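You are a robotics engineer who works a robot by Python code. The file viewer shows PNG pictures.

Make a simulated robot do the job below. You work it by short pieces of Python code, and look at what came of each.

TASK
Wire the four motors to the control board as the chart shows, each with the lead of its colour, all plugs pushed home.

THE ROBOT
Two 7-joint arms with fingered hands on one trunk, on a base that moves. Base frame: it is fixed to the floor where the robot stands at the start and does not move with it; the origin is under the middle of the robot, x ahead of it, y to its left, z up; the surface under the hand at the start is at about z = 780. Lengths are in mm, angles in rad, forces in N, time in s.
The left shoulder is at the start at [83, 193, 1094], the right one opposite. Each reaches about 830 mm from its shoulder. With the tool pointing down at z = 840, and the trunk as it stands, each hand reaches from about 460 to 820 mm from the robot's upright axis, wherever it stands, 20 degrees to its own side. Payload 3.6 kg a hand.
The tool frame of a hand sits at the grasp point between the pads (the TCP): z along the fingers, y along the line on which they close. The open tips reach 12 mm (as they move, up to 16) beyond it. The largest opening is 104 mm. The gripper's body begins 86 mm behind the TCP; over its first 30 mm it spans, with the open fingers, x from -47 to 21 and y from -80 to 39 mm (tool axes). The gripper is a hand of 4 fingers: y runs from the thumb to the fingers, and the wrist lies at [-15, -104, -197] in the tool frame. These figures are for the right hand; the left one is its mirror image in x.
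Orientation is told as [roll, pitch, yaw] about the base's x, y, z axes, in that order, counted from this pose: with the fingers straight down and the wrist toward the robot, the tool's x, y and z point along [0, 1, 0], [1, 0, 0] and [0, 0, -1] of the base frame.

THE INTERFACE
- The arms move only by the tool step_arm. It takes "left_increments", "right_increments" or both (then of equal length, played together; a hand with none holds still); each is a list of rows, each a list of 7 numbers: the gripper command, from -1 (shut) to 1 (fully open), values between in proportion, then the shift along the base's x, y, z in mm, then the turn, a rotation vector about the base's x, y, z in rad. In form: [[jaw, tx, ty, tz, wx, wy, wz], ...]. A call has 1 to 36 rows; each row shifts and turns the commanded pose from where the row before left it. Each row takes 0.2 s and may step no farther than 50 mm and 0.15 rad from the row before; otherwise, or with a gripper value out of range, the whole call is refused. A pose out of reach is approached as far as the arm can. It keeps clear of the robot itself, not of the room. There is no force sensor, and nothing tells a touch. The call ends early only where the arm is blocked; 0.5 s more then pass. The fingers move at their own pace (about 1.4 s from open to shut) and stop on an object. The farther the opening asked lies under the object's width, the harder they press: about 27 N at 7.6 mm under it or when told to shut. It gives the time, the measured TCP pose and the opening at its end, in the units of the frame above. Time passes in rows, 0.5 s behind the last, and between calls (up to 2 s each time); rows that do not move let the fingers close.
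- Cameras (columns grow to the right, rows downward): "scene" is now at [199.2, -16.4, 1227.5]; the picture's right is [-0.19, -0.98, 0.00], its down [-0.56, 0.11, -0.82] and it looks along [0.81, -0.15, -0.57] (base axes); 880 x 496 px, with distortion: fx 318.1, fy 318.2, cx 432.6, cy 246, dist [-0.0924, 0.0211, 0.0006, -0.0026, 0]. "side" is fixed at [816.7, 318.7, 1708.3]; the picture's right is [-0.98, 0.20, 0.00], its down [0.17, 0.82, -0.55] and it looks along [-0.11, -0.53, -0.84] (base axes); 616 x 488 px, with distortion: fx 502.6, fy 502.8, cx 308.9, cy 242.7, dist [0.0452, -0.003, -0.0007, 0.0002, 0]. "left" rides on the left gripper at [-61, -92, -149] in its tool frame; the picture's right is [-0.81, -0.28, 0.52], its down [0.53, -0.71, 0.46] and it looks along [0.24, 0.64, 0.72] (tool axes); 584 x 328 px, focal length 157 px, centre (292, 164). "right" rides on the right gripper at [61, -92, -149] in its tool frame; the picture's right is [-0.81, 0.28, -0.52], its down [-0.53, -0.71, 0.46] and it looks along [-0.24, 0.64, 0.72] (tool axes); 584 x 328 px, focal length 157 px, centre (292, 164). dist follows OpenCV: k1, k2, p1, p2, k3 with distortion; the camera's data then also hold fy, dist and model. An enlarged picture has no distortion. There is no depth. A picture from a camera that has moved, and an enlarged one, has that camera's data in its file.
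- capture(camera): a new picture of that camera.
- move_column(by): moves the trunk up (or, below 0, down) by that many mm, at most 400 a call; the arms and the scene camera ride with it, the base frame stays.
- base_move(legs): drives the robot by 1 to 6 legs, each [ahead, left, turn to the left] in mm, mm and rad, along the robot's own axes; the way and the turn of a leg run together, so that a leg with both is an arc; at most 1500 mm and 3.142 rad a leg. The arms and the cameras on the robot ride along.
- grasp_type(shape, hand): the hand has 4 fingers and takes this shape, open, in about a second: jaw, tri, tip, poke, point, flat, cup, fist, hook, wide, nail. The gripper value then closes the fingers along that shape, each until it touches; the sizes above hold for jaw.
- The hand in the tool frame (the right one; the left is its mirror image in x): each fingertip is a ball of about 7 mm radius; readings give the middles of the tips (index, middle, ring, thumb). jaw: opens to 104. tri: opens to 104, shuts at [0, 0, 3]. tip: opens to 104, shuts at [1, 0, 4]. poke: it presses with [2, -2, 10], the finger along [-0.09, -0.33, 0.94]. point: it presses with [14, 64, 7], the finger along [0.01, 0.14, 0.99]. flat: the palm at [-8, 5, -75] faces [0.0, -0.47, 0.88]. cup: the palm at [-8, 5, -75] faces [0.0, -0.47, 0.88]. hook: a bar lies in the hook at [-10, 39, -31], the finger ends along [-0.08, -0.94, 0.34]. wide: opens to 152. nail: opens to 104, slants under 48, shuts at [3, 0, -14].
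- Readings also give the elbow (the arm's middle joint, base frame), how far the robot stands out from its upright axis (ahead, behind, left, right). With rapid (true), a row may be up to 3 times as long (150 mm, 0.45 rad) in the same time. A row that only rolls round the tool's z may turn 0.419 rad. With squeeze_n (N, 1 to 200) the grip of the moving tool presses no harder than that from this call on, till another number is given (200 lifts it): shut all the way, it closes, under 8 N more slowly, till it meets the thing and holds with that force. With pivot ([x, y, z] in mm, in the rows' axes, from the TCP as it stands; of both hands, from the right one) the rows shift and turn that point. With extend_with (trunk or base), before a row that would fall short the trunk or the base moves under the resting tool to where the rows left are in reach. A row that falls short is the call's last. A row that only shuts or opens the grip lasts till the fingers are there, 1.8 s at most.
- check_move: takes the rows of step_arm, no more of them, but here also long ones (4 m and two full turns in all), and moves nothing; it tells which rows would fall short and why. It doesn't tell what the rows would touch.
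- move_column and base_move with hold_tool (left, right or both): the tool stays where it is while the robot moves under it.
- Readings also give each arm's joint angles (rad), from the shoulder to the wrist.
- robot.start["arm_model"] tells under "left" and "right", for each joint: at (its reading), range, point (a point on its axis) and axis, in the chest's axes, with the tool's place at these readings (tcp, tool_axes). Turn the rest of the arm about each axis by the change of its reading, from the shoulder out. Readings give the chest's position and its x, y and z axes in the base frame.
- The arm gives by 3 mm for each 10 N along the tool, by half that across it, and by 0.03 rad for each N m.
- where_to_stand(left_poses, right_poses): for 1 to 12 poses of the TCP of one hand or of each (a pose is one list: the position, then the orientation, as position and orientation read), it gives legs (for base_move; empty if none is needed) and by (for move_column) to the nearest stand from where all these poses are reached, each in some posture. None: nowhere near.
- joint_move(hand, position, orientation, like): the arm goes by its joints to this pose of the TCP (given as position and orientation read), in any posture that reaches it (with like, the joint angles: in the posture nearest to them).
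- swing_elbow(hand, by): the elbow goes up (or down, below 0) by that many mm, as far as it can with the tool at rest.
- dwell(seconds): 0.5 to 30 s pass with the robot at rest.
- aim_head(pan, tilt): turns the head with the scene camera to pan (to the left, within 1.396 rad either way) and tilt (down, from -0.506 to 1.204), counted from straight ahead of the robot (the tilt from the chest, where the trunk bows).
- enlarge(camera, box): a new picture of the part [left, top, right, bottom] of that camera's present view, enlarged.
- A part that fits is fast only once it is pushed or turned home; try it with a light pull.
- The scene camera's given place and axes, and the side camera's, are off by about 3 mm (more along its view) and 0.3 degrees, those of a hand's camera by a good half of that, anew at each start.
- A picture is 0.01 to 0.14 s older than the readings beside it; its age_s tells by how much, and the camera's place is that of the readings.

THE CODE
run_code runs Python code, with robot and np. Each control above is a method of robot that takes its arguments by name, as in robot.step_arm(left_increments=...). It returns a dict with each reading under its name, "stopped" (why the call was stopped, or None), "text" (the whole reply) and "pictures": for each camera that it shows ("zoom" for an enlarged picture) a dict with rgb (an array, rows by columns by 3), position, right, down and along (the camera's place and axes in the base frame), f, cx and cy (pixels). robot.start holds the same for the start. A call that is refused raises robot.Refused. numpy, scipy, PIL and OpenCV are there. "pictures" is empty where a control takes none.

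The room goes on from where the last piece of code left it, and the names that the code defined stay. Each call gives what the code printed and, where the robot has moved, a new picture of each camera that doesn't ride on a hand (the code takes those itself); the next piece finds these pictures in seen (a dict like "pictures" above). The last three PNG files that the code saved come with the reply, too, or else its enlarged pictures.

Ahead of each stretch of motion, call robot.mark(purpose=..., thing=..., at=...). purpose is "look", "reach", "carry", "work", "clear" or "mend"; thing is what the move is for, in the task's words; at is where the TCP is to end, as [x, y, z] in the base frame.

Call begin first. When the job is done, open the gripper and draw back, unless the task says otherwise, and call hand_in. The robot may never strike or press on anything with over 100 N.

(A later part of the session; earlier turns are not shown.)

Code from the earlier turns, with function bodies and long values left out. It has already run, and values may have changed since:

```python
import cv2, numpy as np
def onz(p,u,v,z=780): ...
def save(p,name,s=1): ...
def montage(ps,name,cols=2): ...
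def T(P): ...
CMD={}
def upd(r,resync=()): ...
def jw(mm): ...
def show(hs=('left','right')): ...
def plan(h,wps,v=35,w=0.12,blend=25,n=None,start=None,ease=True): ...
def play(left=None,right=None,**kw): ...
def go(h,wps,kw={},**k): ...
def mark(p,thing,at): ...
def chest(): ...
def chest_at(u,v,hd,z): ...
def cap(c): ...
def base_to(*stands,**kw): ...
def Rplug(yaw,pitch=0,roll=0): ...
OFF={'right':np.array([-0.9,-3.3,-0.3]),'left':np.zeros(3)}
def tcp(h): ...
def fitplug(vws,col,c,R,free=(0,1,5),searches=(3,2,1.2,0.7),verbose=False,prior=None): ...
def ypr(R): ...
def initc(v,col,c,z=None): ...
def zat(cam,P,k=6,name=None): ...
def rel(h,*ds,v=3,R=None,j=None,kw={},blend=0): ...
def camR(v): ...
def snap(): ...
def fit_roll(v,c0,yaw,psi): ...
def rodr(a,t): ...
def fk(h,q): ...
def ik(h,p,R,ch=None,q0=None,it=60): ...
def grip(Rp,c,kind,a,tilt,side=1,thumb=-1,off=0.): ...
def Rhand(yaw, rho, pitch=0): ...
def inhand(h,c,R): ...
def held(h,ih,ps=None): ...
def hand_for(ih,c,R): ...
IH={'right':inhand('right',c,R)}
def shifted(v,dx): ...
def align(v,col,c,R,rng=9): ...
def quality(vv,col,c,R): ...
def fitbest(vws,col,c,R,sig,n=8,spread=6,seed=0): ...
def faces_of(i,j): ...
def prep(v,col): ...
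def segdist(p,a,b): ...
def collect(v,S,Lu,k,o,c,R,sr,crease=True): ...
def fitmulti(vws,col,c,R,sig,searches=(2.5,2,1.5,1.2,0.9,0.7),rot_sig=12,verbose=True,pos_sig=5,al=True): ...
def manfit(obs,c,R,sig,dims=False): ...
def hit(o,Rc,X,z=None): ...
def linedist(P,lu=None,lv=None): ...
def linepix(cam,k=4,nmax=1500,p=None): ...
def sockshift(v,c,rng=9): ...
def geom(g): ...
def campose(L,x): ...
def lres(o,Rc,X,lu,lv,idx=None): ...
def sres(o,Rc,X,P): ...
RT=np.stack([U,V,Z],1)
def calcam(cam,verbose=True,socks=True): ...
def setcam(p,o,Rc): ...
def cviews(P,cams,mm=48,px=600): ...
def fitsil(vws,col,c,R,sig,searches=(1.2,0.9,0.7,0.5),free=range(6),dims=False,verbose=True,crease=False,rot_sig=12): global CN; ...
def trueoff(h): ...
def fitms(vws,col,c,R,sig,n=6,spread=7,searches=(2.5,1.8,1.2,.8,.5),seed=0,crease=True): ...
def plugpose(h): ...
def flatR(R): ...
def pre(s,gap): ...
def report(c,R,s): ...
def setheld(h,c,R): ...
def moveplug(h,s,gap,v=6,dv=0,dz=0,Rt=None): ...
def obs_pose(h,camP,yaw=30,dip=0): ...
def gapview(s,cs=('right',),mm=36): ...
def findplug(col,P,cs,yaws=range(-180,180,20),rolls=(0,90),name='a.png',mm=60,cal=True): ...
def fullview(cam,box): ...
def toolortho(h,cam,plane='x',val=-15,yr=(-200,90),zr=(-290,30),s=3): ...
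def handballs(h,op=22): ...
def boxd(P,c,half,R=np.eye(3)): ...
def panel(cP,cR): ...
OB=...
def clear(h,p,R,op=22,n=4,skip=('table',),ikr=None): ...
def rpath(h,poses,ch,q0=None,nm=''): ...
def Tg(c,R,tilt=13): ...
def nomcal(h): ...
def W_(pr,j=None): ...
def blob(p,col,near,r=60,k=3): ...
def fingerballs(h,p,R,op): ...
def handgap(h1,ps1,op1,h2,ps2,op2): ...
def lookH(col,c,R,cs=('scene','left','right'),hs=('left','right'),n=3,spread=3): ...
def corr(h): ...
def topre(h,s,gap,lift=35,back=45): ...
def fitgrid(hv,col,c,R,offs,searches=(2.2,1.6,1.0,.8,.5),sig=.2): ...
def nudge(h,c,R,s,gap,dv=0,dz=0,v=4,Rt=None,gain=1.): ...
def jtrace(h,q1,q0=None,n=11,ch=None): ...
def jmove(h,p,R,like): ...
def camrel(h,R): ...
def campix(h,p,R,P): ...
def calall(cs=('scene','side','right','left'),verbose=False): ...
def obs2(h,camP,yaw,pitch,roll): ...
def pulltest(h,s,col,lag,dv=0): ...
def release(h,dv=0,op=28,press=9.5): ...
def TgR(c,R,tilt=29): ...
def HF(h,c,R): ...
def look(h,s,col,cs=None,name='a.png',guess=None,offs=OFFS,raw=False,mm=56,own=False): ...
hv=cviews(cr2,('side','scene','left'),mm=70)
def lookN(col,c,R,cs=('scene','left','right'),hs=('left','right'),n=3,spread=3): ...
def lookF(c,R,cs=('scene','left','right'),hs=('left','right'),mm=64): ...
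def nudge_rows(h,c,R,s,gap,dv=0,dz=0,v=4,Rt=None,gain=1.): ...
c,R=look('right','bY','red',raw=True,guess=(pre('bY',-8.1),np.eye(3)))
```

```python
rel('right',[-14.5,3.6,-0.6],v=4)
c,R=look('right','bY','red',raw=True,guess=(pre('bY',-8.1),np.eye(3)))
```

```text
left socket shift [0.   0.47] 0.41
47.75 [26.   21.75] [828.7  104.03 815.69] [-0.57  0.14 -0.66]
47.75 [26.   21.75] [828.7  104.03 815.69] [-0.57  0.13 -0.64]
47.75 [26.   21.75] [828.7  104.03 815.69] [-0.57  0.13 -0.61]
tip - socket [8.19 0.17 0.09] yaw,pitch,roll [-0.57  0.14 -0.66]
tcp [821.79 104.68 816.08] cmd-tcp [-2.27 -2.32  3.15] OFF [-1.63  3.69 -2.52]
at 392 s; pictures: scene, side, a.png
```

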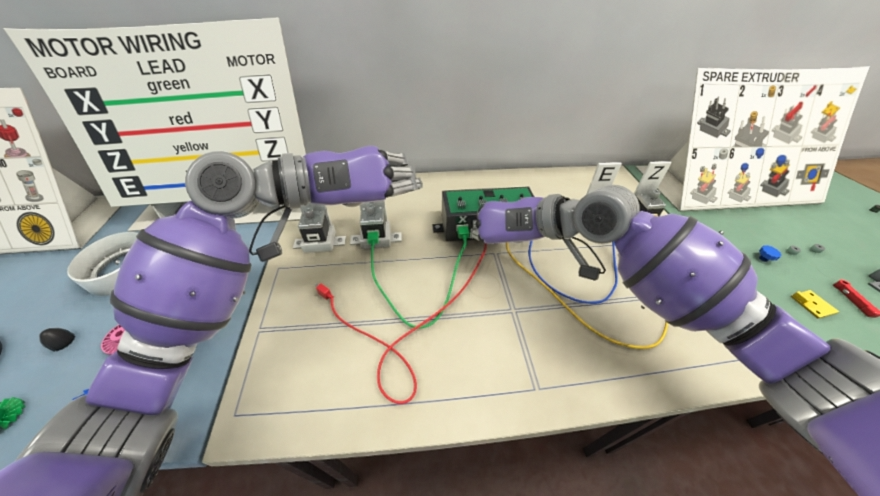

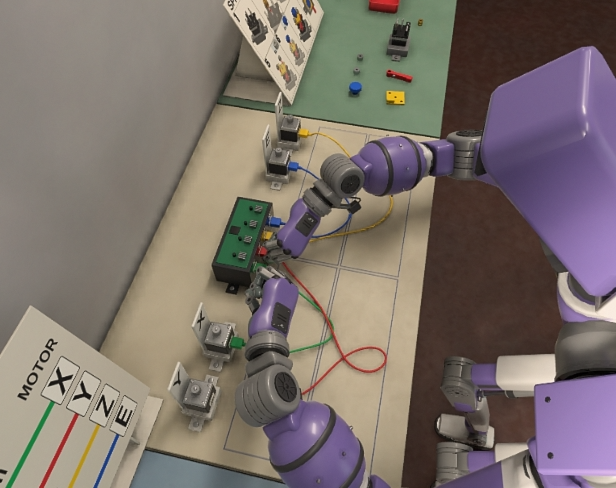

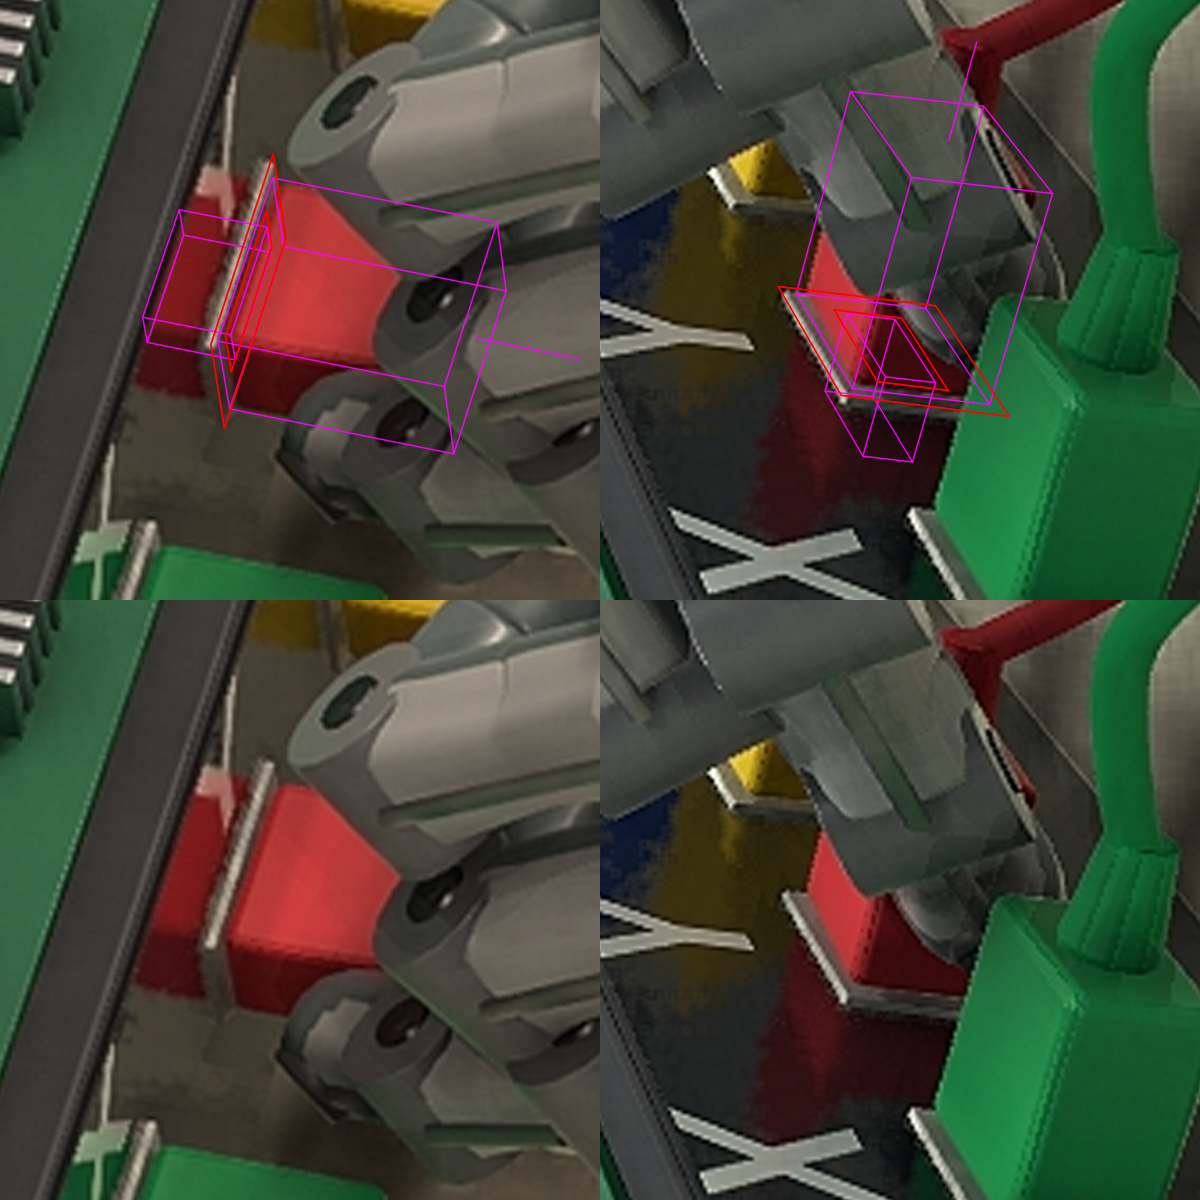

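```python
calall(('scene',))
p=seen['scene']
P=T(onz(p,324,291,788));print(P)
c2,R2=findplug('red',P,('scene','left'),cal=True,mm=70)
print(c2,ypr(R2))
```

```text
[733.01 383.52 788.  ]
46.25 [46.25  0.  ] [736.53 391.   787.18] [49.34 -2.84 90.5 ]
46.25 [46.25  0.  ] [736.54 391.   787.17] [49.35 -2.84 90.5 ]
43.5 [43.5  0. ] [738.07 391.46 784.6 ] [-130.83    0.64   89.42]
[736.53 391.   787.18] [49.34 -2.84 90.5 ]
at 392 s; pictures: a.png
```

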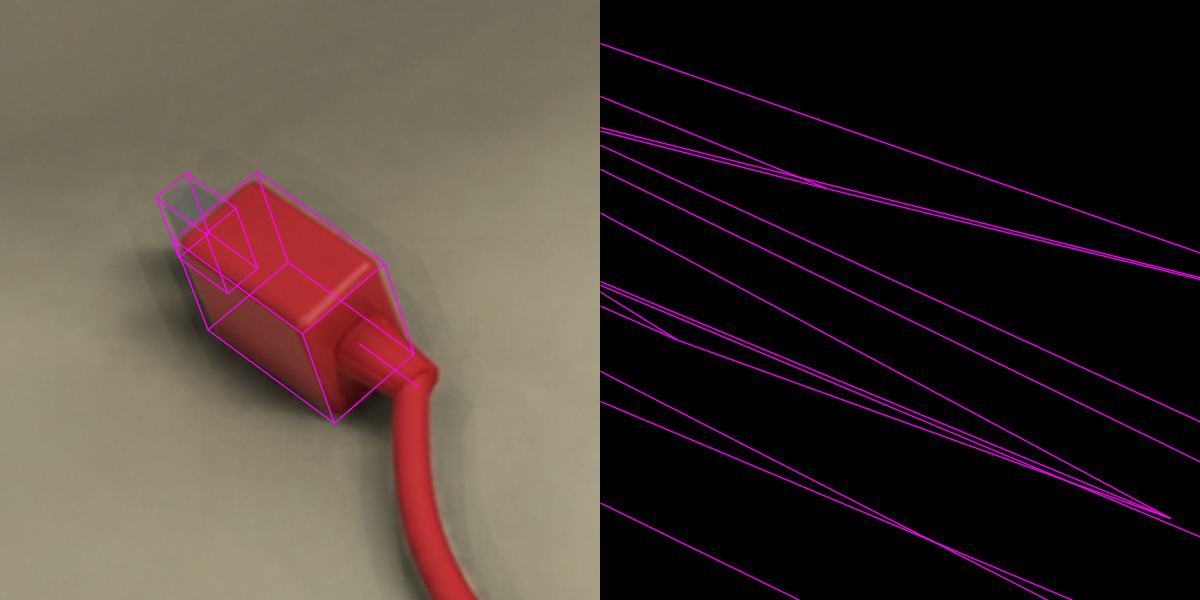

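```python
c2=np.array([734.8,390.2,789.1]);R2=Rplug(49.3,0,90)
OB['rod']=(np.array([621,925,850.]),np.array([15,15,72.]),np.eye(3))
OB['blue_items']=(np.array([700,760,805.]),np.array([200,230,28.]),np.eye(3))
ihR=IH['right']
for bv in(450,490):
    ch=chest_at(217,bv,0,1105.5);print('base',bv)
    g=grip(R2,c2,'T',5.2,15,1,-1,off=1.4)
    HP=np.array([722,bv-10,958.]);RH=Rplug(25,0,35)
    pH=grip(RH,HP,'T',5.2,15,1,-1,off=1.4)
    ob=obs2('left',[695,418+296,900],25,-60,35)
    rpath('left',[(g[0]+[0,0,120],g[1]),g,(g[0]+[0,0,60],g[1]),pH,ob],ch,nm='L')
    pI=grip(RH,HP,'W',-5,42,1,-1,off=0.3)
    pin=hand_for(ihR,pre('mY',10),np.eye(3));pho=hand_for(ihR,pre('mY',-8.5),np.eye(3))
    rpath('right',[pI,(pin[0]+[-45,0,35],pin[1]),pin,pho],ch,nm='R')
```

```text
base 450
L 0 [739. 395. 914.] err 0.0 marg 0.74 [ 1.81  0.46 -1.12  1.77  1.21 -1.23  0.58] elb [ 577.  758. 1010.] wr [ 702.  513. 1101.] [(88, 'motY'), (95, 'labY')]
L 1 [739. 395. 794.] err 0.0 marg 0.81 [ 1.64  0.48 -1.26  1.7   1.07 -0.99  0.52] elb [556. 762. 961.] wr [702. 513. 981.] [(37, 'motY'), (57, 'blue_items')]
L 2 [739. 395. 854.] err 0.0 marg 0.75 [ 1.74  0.48 -1.21  1.76  1.14 -1.1   0.57] elb [567. 764. 989.] wr [ 702.  513. 1041.] [(50, 'motY'), (81, 'motX')]
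L 3 [726. 446. 961.] err 0.0 marg 0.69 [ 1.06  0.45 -0.32  1.83  1.85 -0.96 -0.79] elb [456. 769. 855.] wr [695. 667. 982.] [(10, 'blue_items'), (116, 'rod')]
L 4 [795. 558. 910.] err 0.0 marg 0.79 [ 1.07  0.52 -0.16  1.65  1.8  -1.22 -1.87] elb [452. 794. 868.] wr [718. 757. 977.] [(13, 'blue_items'), (55, 'rod')]
R 0 [716. 435. 961.] err 0.0 marg 0.58 [ 1.15  0.59 -0.4   1.93  1.83 -1.05 -1.35] elb [466.  94. 886.] wr [ 681.  225. 1029.] [(141, 'motY'), (148, 'blue_items')]
R 1 [757. 419. 851.] err 0.0 marg 0.42 [ 1.23  0.68 -0.8   2.09  0.85 -0.93 -0.79] elb [470.  78. 904.] wr [633. 299. 994.] [(72, 'motY'), (78, 'blue_items')]
R 2 [802. 419. 816.] err 0.0 marg 0.65 [ 1.27  0.62 -0.86  1.86  0.92 -0.8  -0.94] elb [483.  93. 902.] wr [678. 299. 959.] [(27, 'motY'), (67, 'motX')]
R 3 [821. 419. 816.] err 0.0 marg 0.73 [ 1.31  0.6  -0.87  1.78  0.96 -0.79 -0.99] elb [493. 100. 906.] wr [696. 299. 959.] [(9, 'motY'), (54, 'labY')]
base 490
L 0 [739. 395. 914.] err 0.0 marg 0.75 [ 1.84  0.35 -1.16  1.71  1.17 -1.22  0.63] elb [ 590.  765. 1015.] wr [ 702.  513. 1101.] [(88, 'motY'), (95, 'labY')]
L 1 [739. 395. 794.] err 0.0 marg 0.77 [ 1.67  0.37 -1.3   1.64  1.03 -0.99  0.59] elb [569. 769. 964.] wr [702. 513. 981.] [(37, 'motY'), (58, 'blue_items')]
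L 2 [739. 395. 854.] err 0.0 marg 0.78 [ 1.77  0.37 -1.25  1.69  1.1  -1.1   0.62] elb [581. 771. 992.] wr [ 702.  513. 1041.] [(50, 'motY'), (81, 'motX')]
L 3 [726. 486. 961.] err 0.0 marg 0.69 [ 1.06  0.45 -0.33  1.83  1.85 -0.95 -0.79] elb [456. 809. 855.] wr [695. 707. 982.] [(10, 'blue_items'), (76, 'rod')]
L 4 [795. 558. 910.] err 0.0 marg 0.82 [ 1.08  0.48 -0.24  1.69  1.74 -1.14 -1.82] elb [459. 821. 864.] wr [718. 757. 977.] [(11, 'blue_items'), (43, 'rod')]
R 0 [716. 475. 961.] err 0.0 marg 0.58 [ 1.15  0.59 -0.4   1.93  1.83 -1.05 -1.35] elb [466. 134. 886.] wr [ 681.  265. 1029.] [(124, 'blue_items'), (143, 'motY')]
R 1 [757. 419. 851.] err 0.0 marg 0.41 [ 1.17  0.78 -0.71  2.1   0.97 -0.89 -0.9 ] elb [448.  92. 911.] wr [633. 299. 994.] [(72, 'motY'), (78, 'blue_items')]
R 2 [802. 419. 816.] err 0.0 marg 0.64 [ 1.21  0.7  -0.77  1.87  1.04 -0.79 -1.06] elb [464. 111. 905.] wr [678. 299. 959.] [(27, 'motY'), (67, 'motX')]
R 3 [821. 419. 816.] err 0.0 marg 0.72 [ 1.26  0.67 -0.79  1.79  1.08 -0.79 -1.11] elb [476. 119. 908.] wr [696. 299. 959.] [(9, 'motY'), (54, 'labY')]
at 392 s; pictures: none, as the robot has not moved
```

```python
mark('clear','red lead plug in board socket Y',[690,85,990])
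rel('right',[4,0,0],v=4)
play(right=[[jw(23),0,0,0,0,0,0]])
zr=(RT.T@CMD['right'][1])[:,2];p0=T(CMD['right'][0])
HP=np.array([722,440,968.]);RH=Rplug(25,0,35)
pI=grip(RH,HP,'W',-5,42,1,-1,off=0.3)
rel('right',-30*zr,v=10)
g=grip(R2,c2,'T',5.2,15,1,-1,off=1.4)
Rr=plan('right',[(p0-75*zr,None,None),(np.array([690,75,990.]),pI[1],jw(29))],v=30,blend=30)
L=plan('left',[(np.array([750,265,930.]),g[1],jw(22))],n=max(len(Rr),12))
play(left=L,right=Rr)
show()
calall(('scene',))
hv=cviews(pre('bY',-8.1),('side','scene'),mm=150)
montage([v['rgb'] for v in hv],'a.png',2)
```

```text
Traceback (most recent call last):
  File "code209", line 11, in <module>
    play(left=L,right=Rr)
    ~~~~^^^^^^^^^^^^^^^^^
  File "code7", line 49, in play
    r=upd(robot.step_arm(**{h+'_increments':v[i:i+36] for h,v in d.items()},**kw))
          ~~~~~~~~~~~~~~^^^^^^^^^^^^^^^^^^^^^^^^^^^^^^^^^^^^^^^^^^^^^^^^^^^^^^^^^
Refused: row 3 steps farther than a row can; nothing moved
at 395 s; pictures: scene, side
```

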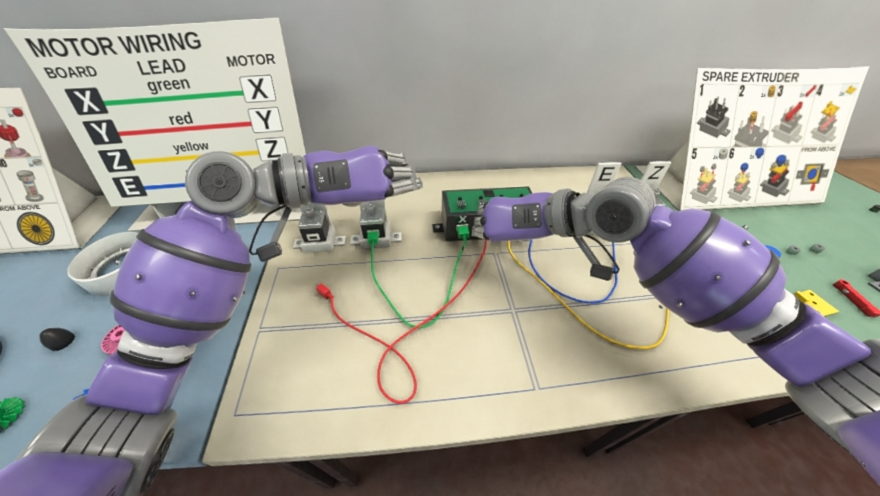

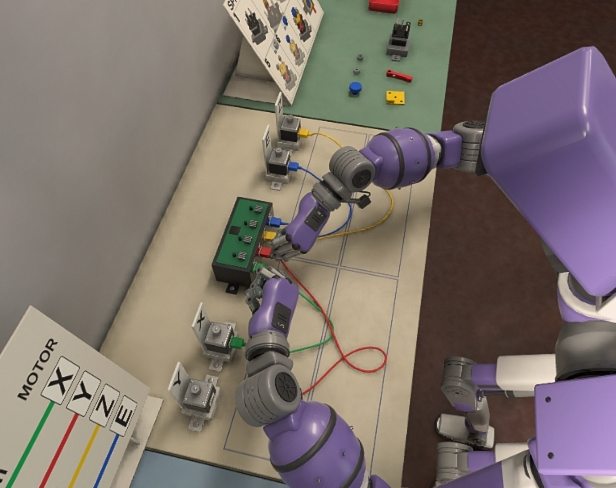

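```python
L=plan('left',[(np.array([750,265,930.]),g[1],jw(22))],w=0.125)
Rr=plan('right',[(p0-75*zr,None,None),(np.array([690,75,990.]),pI[1],jw(29))],v=26,blend=30)
print(len(L),len(Rr))
rpath('left',[(T(CMD['left'][0]),CMD['left'][1]),(np.array([750,265,930.]),g[1])],chest())
play(left=L,right=Rr)
show()
calall(('scene',))
hv=cviews(pre('bY',-8.1),('side','scene'),mm=150)
montage([v['rgb'] for v in hv],'a.png',2)
```

```text
15 10
 0 [795. 244. 948.] err 0.0 marg 0.75 [ 1.22  0.45 -0.42  1.76  1.62 -1.01 -1.61] elb [491. 560. 878.] wr [ 718.  443. 1015.] [(38, 'blue_items'), (83, 'labX')]
 1 [750. 265. 930.] err 0.0 marg 0.72 [ 1.85  0.66 -1.1   1.8   1.39 -1.21  0.43] elb [ 552.  606. 1028.] wr [ 714.  383. 1117.] [(91, 'labX'), (96, 'motX')]
left T [750.48 265.12 930.5 ] rpy [-15.18  -0.06 -40.51] w 22.0 err [0.48 0.12 0.5 ] [-0.18  0.08  0.19] elbow [548.31 528.5  929.5 ] q [ 1.49  0.35 -0.52  1.8   1.06 -1.66  0.28]
right T [691.47  74.13 989.1 ] rpy [-42.23 -34.95 115.22] w 28.4 err [ 1.47 -0.87 -0.9 ] [ 0.03 -0.19  0.09] elbow [ 394.29 -217.47  961.2 ] q [ 1.03  1.05 -0.23  1.87  2.4  -1.14 -1.67]
base [215.25 242.86] 0.05 chest [ 283.15  242.69 1103.8 ] t 398.5
at 399 s; pictures: scene, side, a.png
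```

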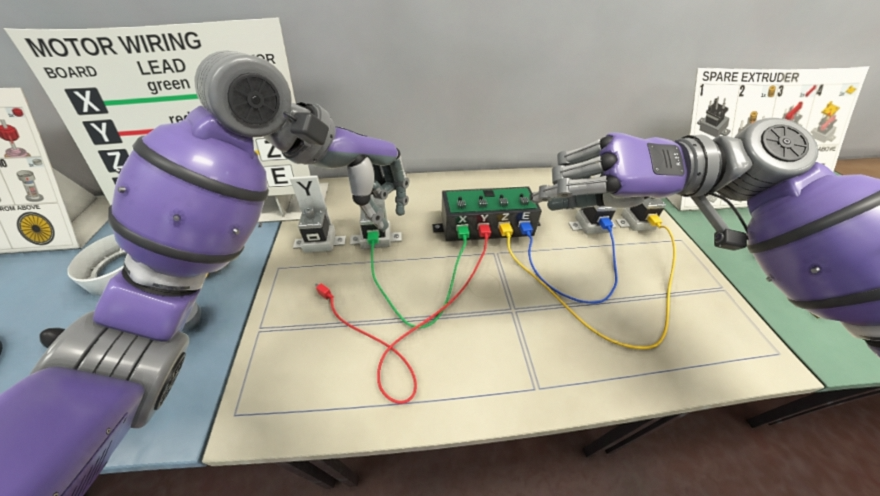

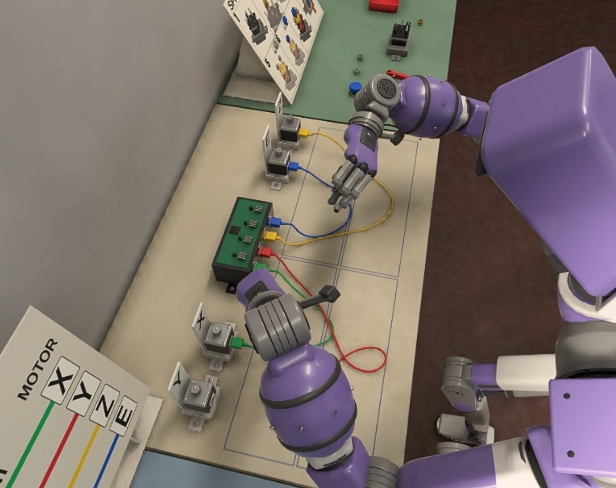

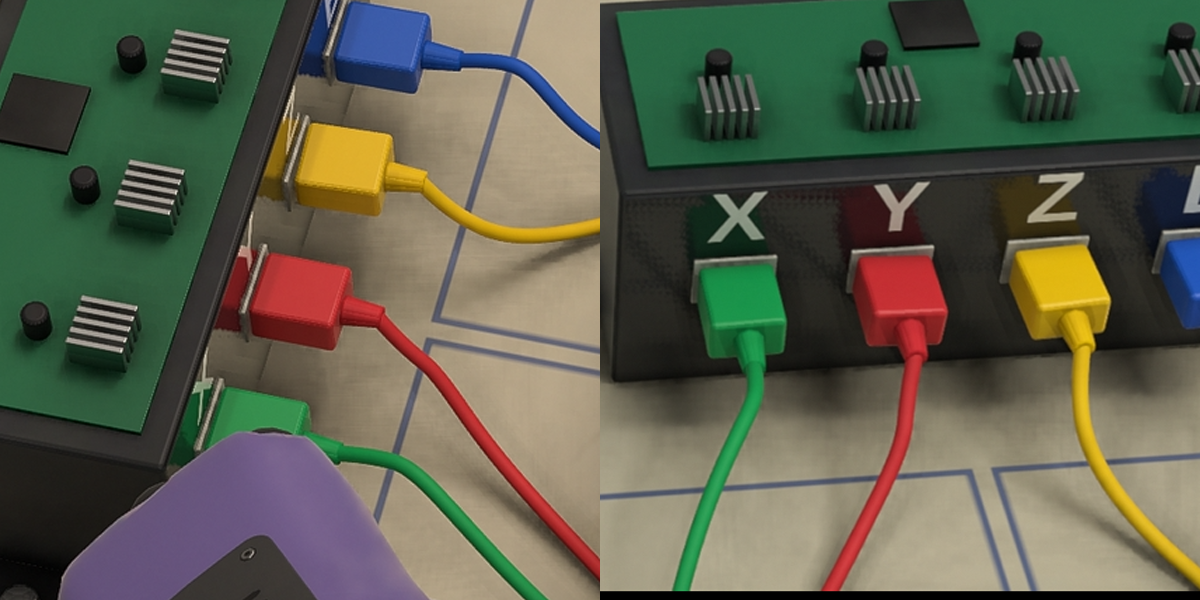

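```python
mark('reach','red lead plug for motor Y',g[0])
base_to((217,455,0))
show()
c2,R2=findplug('red',c2,('scene','left'),yaws=range(30,71,10),rolls=(90,),cal=True,mm=70)
print(c2,ypr(R2),OFF)
```

```text
left T [751.12 469.74 931.2 ] rpy [-14.95  -0.23 -40.57] w 22.0 err [0. 0. 0.] [0. 0. 0.] elbow [549.31 734.27 925.6 ] q [ 1.49  0.35 -0.52  1.8   1.06 -1.66  0.28]
right T [692.5  279.37 989.5 ] rpy [-42.17 -35.07 115.28] w 28.4 err [0. 0. 0.] [0. 0. 0.] elbow [396.52  -9.06 958.1 ] q [ 1.03  1.06 -0.23  1.87  2.4  -1.14 -1.67]
base [219.54 446.93] 0.05 chest [ 283.59  448.98 1104.  ] t 401.0
112.5 [61.75 50.75] [734.98 390.03 788.91] [49.44  0.68 89.07]
112.5 [61.75 50.75] [734.98 390.03 788.91] [49.44  0.68 89.07]
112.5 [61.75 50.75] [734.98 390.03 788.91] [49.44  0.68 89.07]
[734.98 390.03 788.91] [49.44  0.68 89.07] {'right': array([-1.63,  3.69, -2.52]), 'left': array([-1.18, -0.15, -3.08])}
at 401 s; pictures: scene, side, a.png
```

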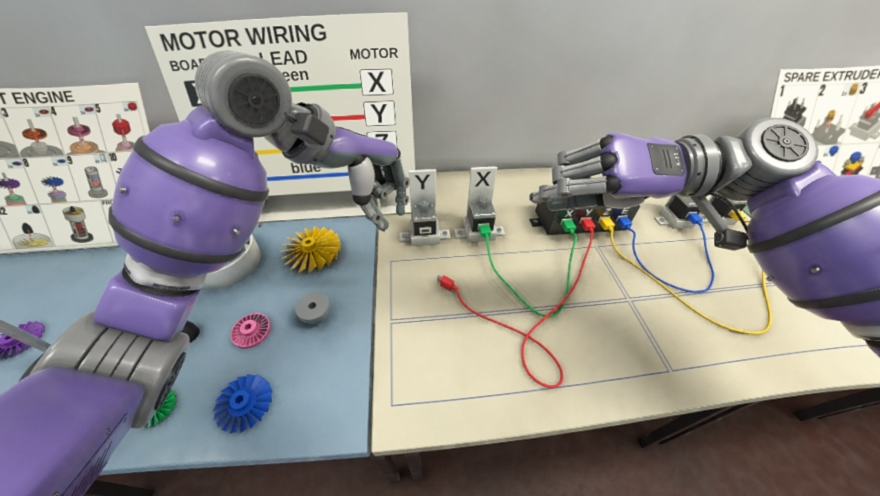

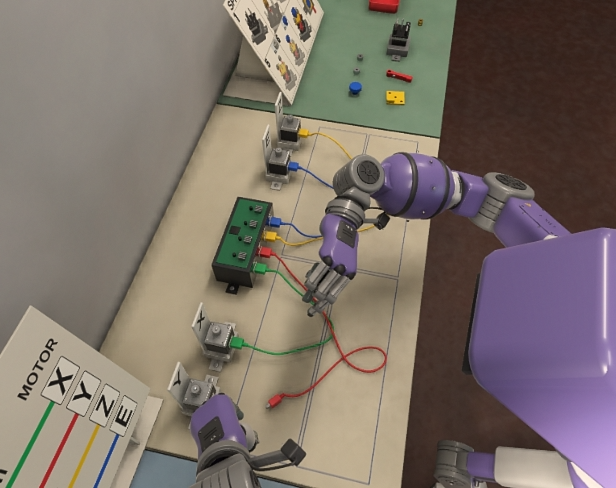

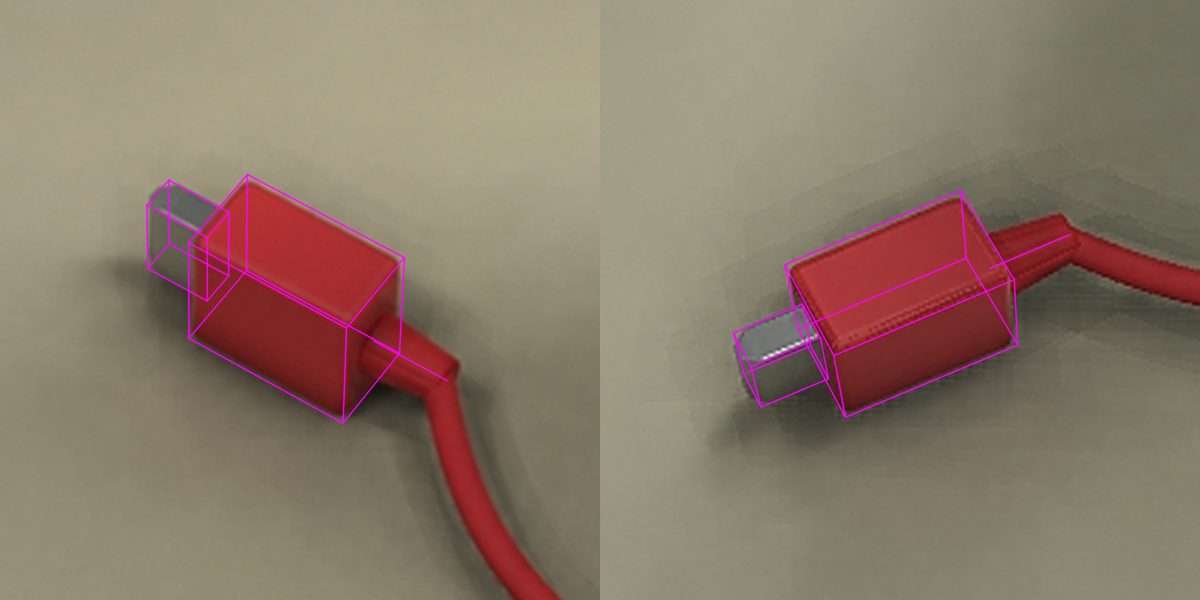

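```python
R2=Rplug(49.4,0,90);c2=np.array([735.0,390.05,789.05])
g=grip(R2,c2,'T',5.2,15,1,-1,off=1.4)
d=corr('left');print(d)
go('left',[(g[0]+d+[0,6,60],g[1],None),(g[0]+d+[0,0,22],None,None)],v=25,blend=20)
c,R=lookH('red',c2,R2,cs=('scene','left'),hs=('left',));print(c,ypr(R),corr('left'));show(('left',))
```

```text
[1.18 0.15 3.08]
91.25 [51.   40.25] [735.3  389.96 788.42] [49.41  1.27 89.76]
91.25 [51.   40.25] [735.3  389.96 788.41] [49.41  1.27 89.77]
91.25 [51.   40.25] [735.3  389.96 788.42] [49.41  1.27 89.76]
left tips in plug frame [[5.3, 22.6, 18.5], [6.0, 23.3, -18.3]] tcp [ 5.9 26.   0.5] OFF [-0.5 -0.3 -4.4]
[735.3  389.96 788.42] [49.41  1.27 89.76] [0.38 0.23 4.88]
left T [740.32 395.   818.7 ] rpy [-15.13  -0.06 -40.57] w 22.0 err [ 0.11  0.11 -0.5 ] [-0.13  0.04  0.03] elbow [519.6  700.04 876.1 ] q [ 1.31  0.24 -0.7   1.74  0.83 -1.42  0.27]
base [219.51 447.24] 0.17 chest [ 283.79  449.51 1102.9 ] t 403.0
at 403 s; pictures: scene, side, a.png
```

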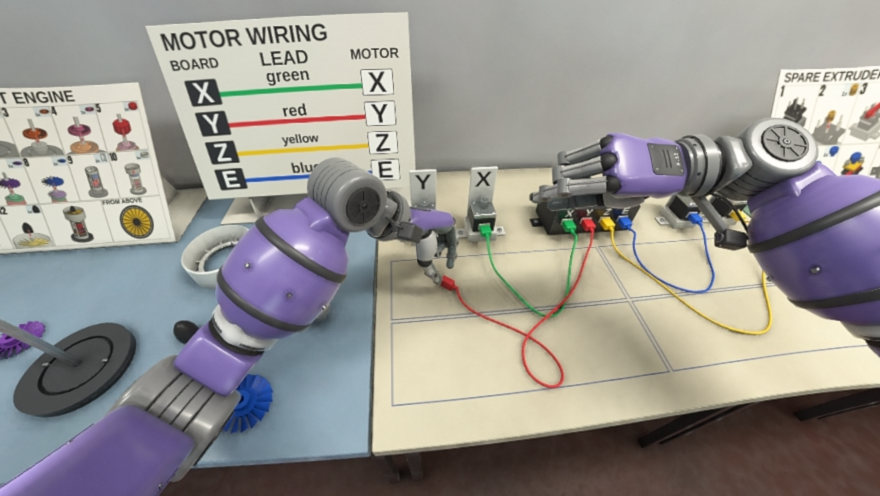

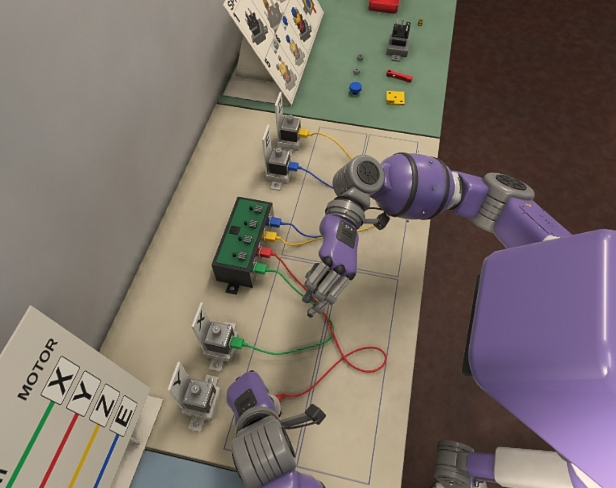

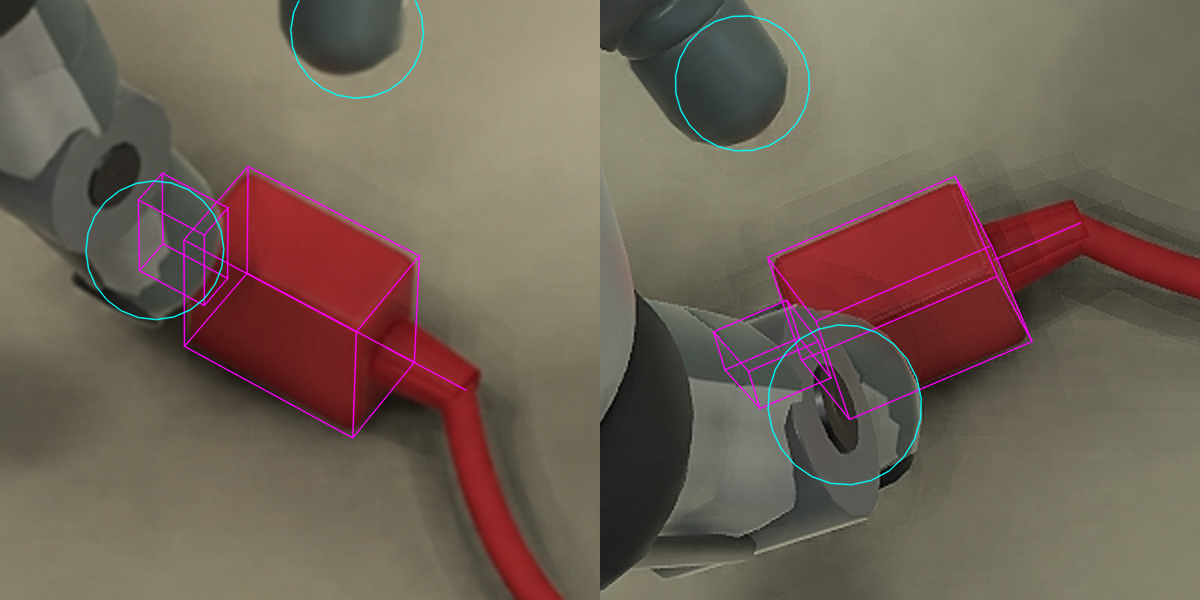

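```python
nomcal('right')
hv=cviews(np.array([540,680,830.]),('right','scene'),mm=420)
montage([v['rgb'] for v in hv],'a.png',2)
save(cap('right'),'b.png')
```

```text
at 403 s; pictures: a.png, b.png
```

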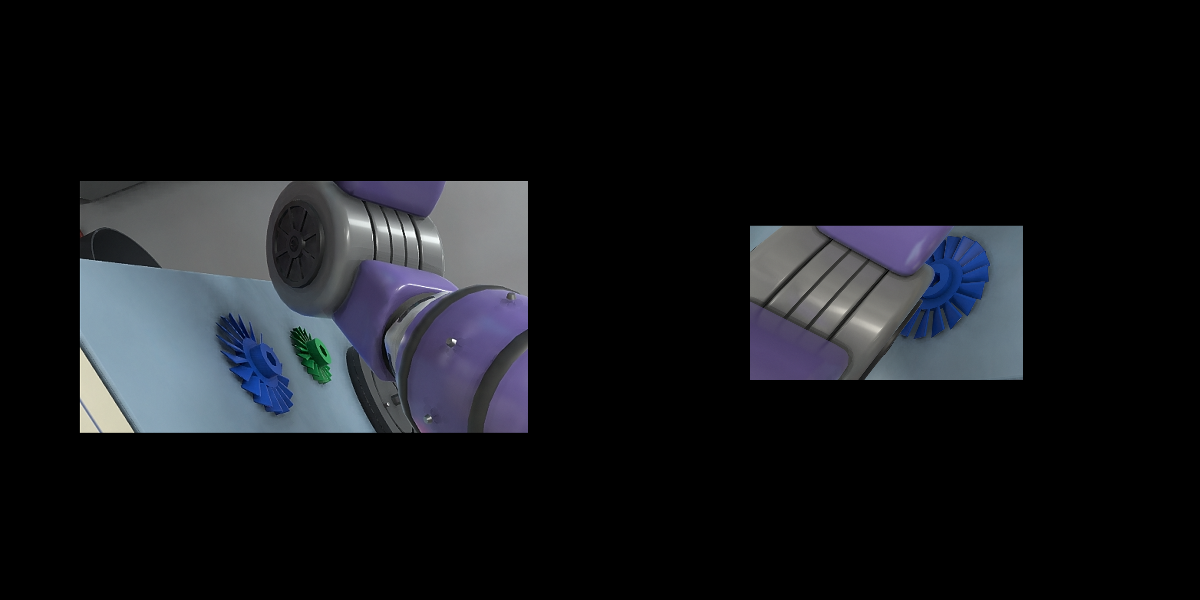

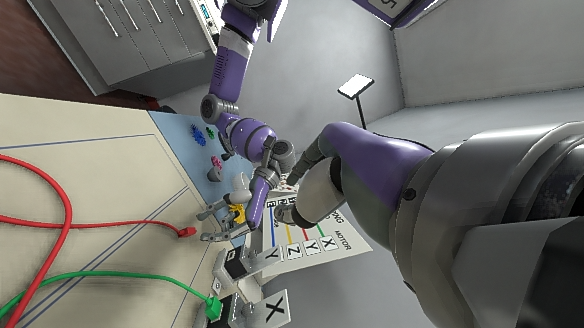

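```python
upd(robot.swing_elbow(hand='left',by=50))
show(('left',))
c,R=lookH('red',c2,R2,cs=('scene','left'),hs=('left',));print(c,ypr(R),corr('left'))
```

```text
left T [740.56 395.44 819.6 ] rpy [-14.9    0.06 -40.45] w 22.0 err [0.35 0.54 0.4 ] [ 0.12 -0.02  0.15] elbow [544.89 743.9  928.  ] q [ 1.51  0.41 -1.01  1.74  0.99 -1.21  0.45]
base [219.51 447.24] 0.17 chest [ 283.84  449.64 1102.8 ] t 403.9
91.5 [51.5 40. ] [735.76 389.91 787.78] [49.18  1.63 90.02]
91.5 [51.5 40. ] [735.76 389.91 787.78] [49.18  1.63 90.02]
91.5 [51.5 40. ] [735.76 389.91 787.78] [49.18  1.63 90.02]
left tips in plug frame [[5.9, 26.6, 16.5], [6.4, 27.2, -20.4]] tcp [ 6.4 30.  -1.5] OFF [-1.2  1.  -2. ]
[735.76 389.91 787.78] [49.18  1.63 90.02] [ 0.86 -1.51  1.64]
at 404 s; pictures: scene, side, a.png
```

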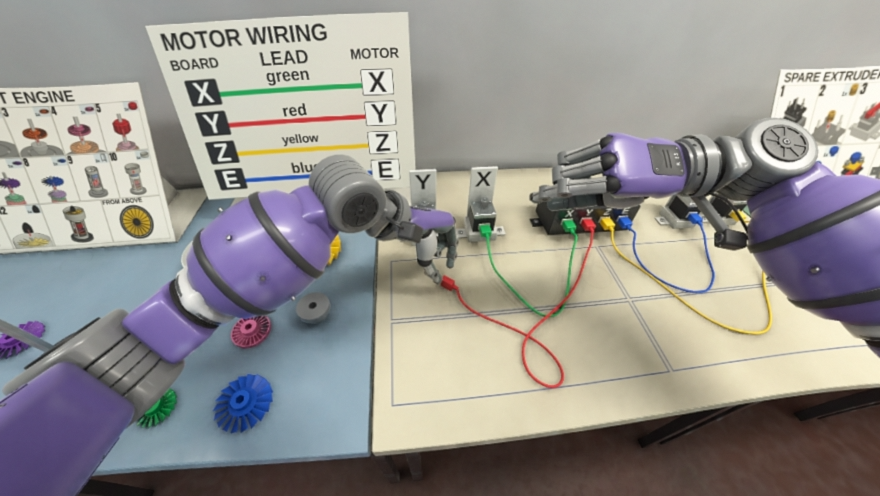

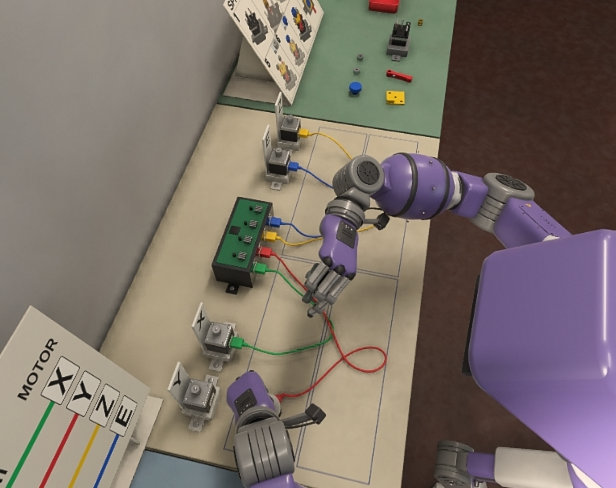

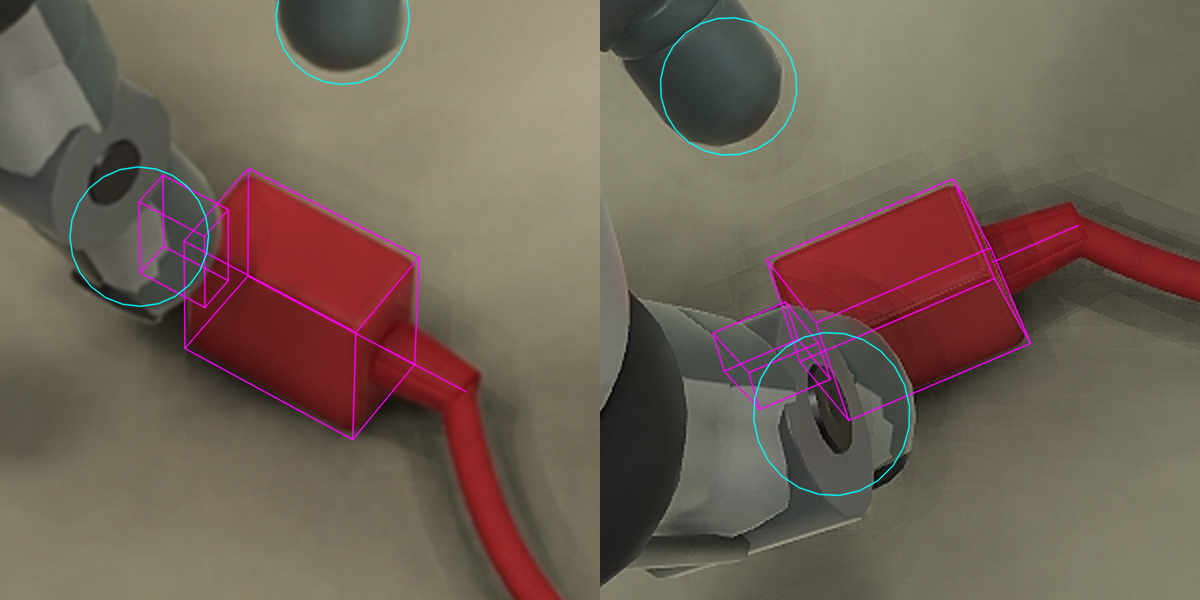

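```python
rel('left',R2@np.array([-0.6,-22,0.9]),v=8)
c,R=lookH('red',c2,R2,cs=('scene','left'),hs=('left',));print(c,ypr(R),corr('left'));show(('left',))
```

```text
91.75 [41.5  50.25] [735.57 389.85 788.05] [48.95  1.27 91.24]
91.75 [41.5  50.25] [735.57 389.85 788.05] [48.96  1.27 91.25]
91.0 [40.75 50.25] [735.57 389.85 788.05] [48.95  1.27 91.25]
left tips in plug frame [[4.0, 2.5, 17.6], [4.4, 2.4, -19.2]] tcp [ 4.5  5.5 -0.5] OFF [-0.7 -0.3 -3. ]
[735.57 389.85 788.05] [48.95  1.27 91.24] [2.19 0.27 3.71]
left T [739.06 393.89 796.5 ] rpy [-15.07   0.11 -40.68] w 22.0 err [-1.44  0.04 -0.7 ] [ 0.02  0.13 -0.08] elbow [538.8  741.83 919.5 ] q [ 1.47  0.4  -1.02  1.71  0.97 -1.16  0.42]
base [219.51 447.24] 0.17 chest [ 283.79  449.51 1102.8 ] t 405.2
at 405 s; pictures: scene, side, a.png
```

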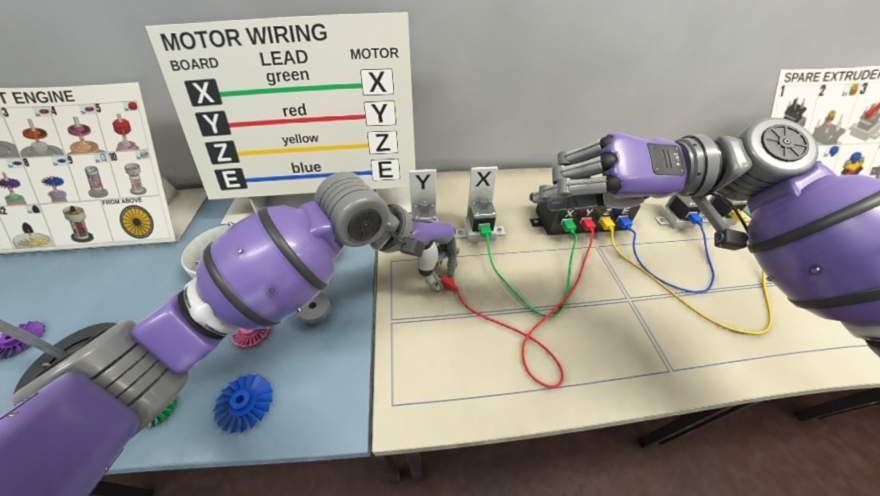

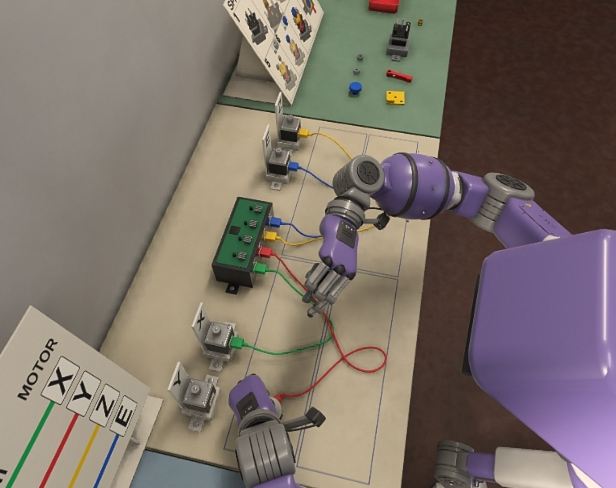

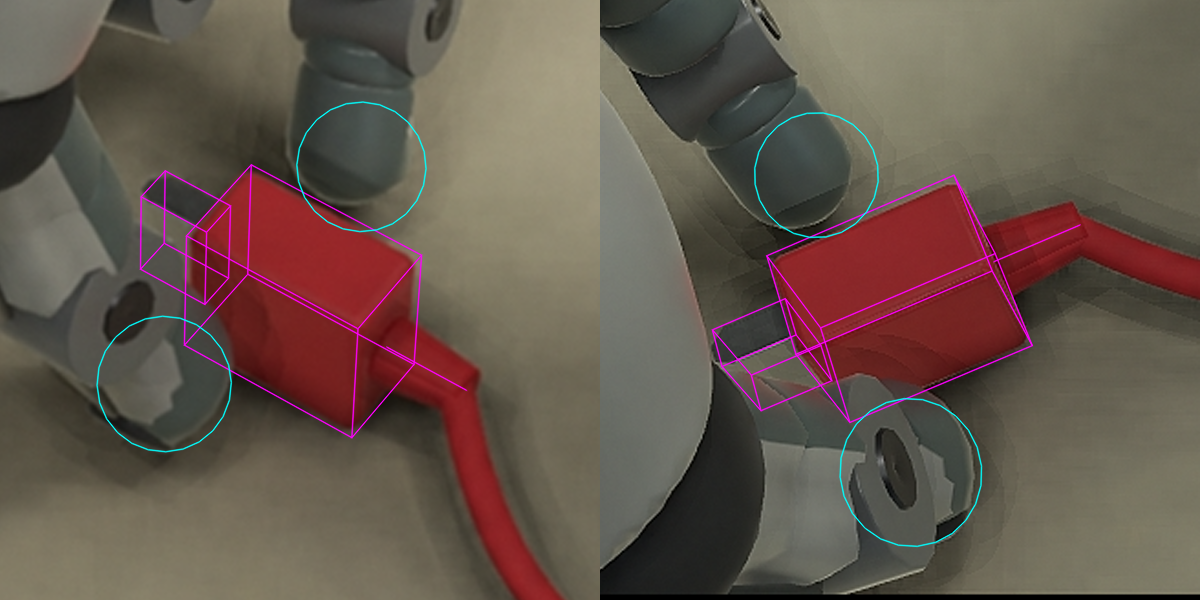

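```python
play(left=[[-1,0,0,0,0,0,0]],squeeze_n=14)
c,R=lookN('red',c,R,cs=('scene','left'),hs=('left',));print(c,ypr(R))
IH['left']=inhand('left',c-OFF['left'],R);print(IH['left'][0])
HP=np.array([724,425,968.]);RH=Rplug(25,0,35)
pH=hand_for(IH['left'],HP-OFF['left'],RH)
pI=grip(RH,HP,'W',-5,42,1,-1,off=0.3);zI=(RT.T@pI[1])[:,2]
OFF['right']=np.array([-1.2,1.5,-2.3])
pS=(pI[0]-28*zI-OFF['right'],pI[1])
p0=T(CMD['left'][0])
rpath('left',[(p0,CMD['left'][1]),(p0+[0,0,45],CMD['left'][1]),pH],chest())
```

```text
75.75 [36.25 39.5 ] [736.25 389.65 789.85] [48.4   0.43 91.34]
75.75 [36.25 39.5 ] [736.25 389.65 789.85] [48.4   0.44 91.34]
75.75 [36.25 39.5 ] [736.27 389.65 789.83] [48.4   0.45 91.39]
left tips in plug frame [[2.5, 0.6, 10.1], [3.9, 1.4, -10.3]] tcp [ 4.4  3.9 -1.1] OFF [-0.7 -0.3 -3. ]
[736.25 389.65 789.85] [48.4   0.43 91.34]
[-3.25  0.94  4.94]
 0 [741. 394. 797.] err 0.0 marg 0.8 [ 1.58  0.45 -1.16  1.71  1.03 -1.07  0.49] elb [552. 755. 944.] wr [704. 512. 984.] [(37, 'motY'), (51, 'blue_items')]
 1 [741. 394. 842.] err 0.0 marg 0.76 [ 1.71  0.48 -1.21  1.75  1.12 -1.09  0.56] elb [567. 762. 980.] wr [ 704.  512. 1029.] [(45, 'motY'), (75, 'motX')]
 2 [727. 431. 972.] err 0.0 marg 0.65 [ 1.08  0.44 -0.37  1.86  1.83 -0.88 -0.74] elb [463. 766. 855.] wr [693. 651. 988.] [(12, 'blue_items'), (126, 'rod')]
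at 407 s; pictures: scene, side, a.png
```

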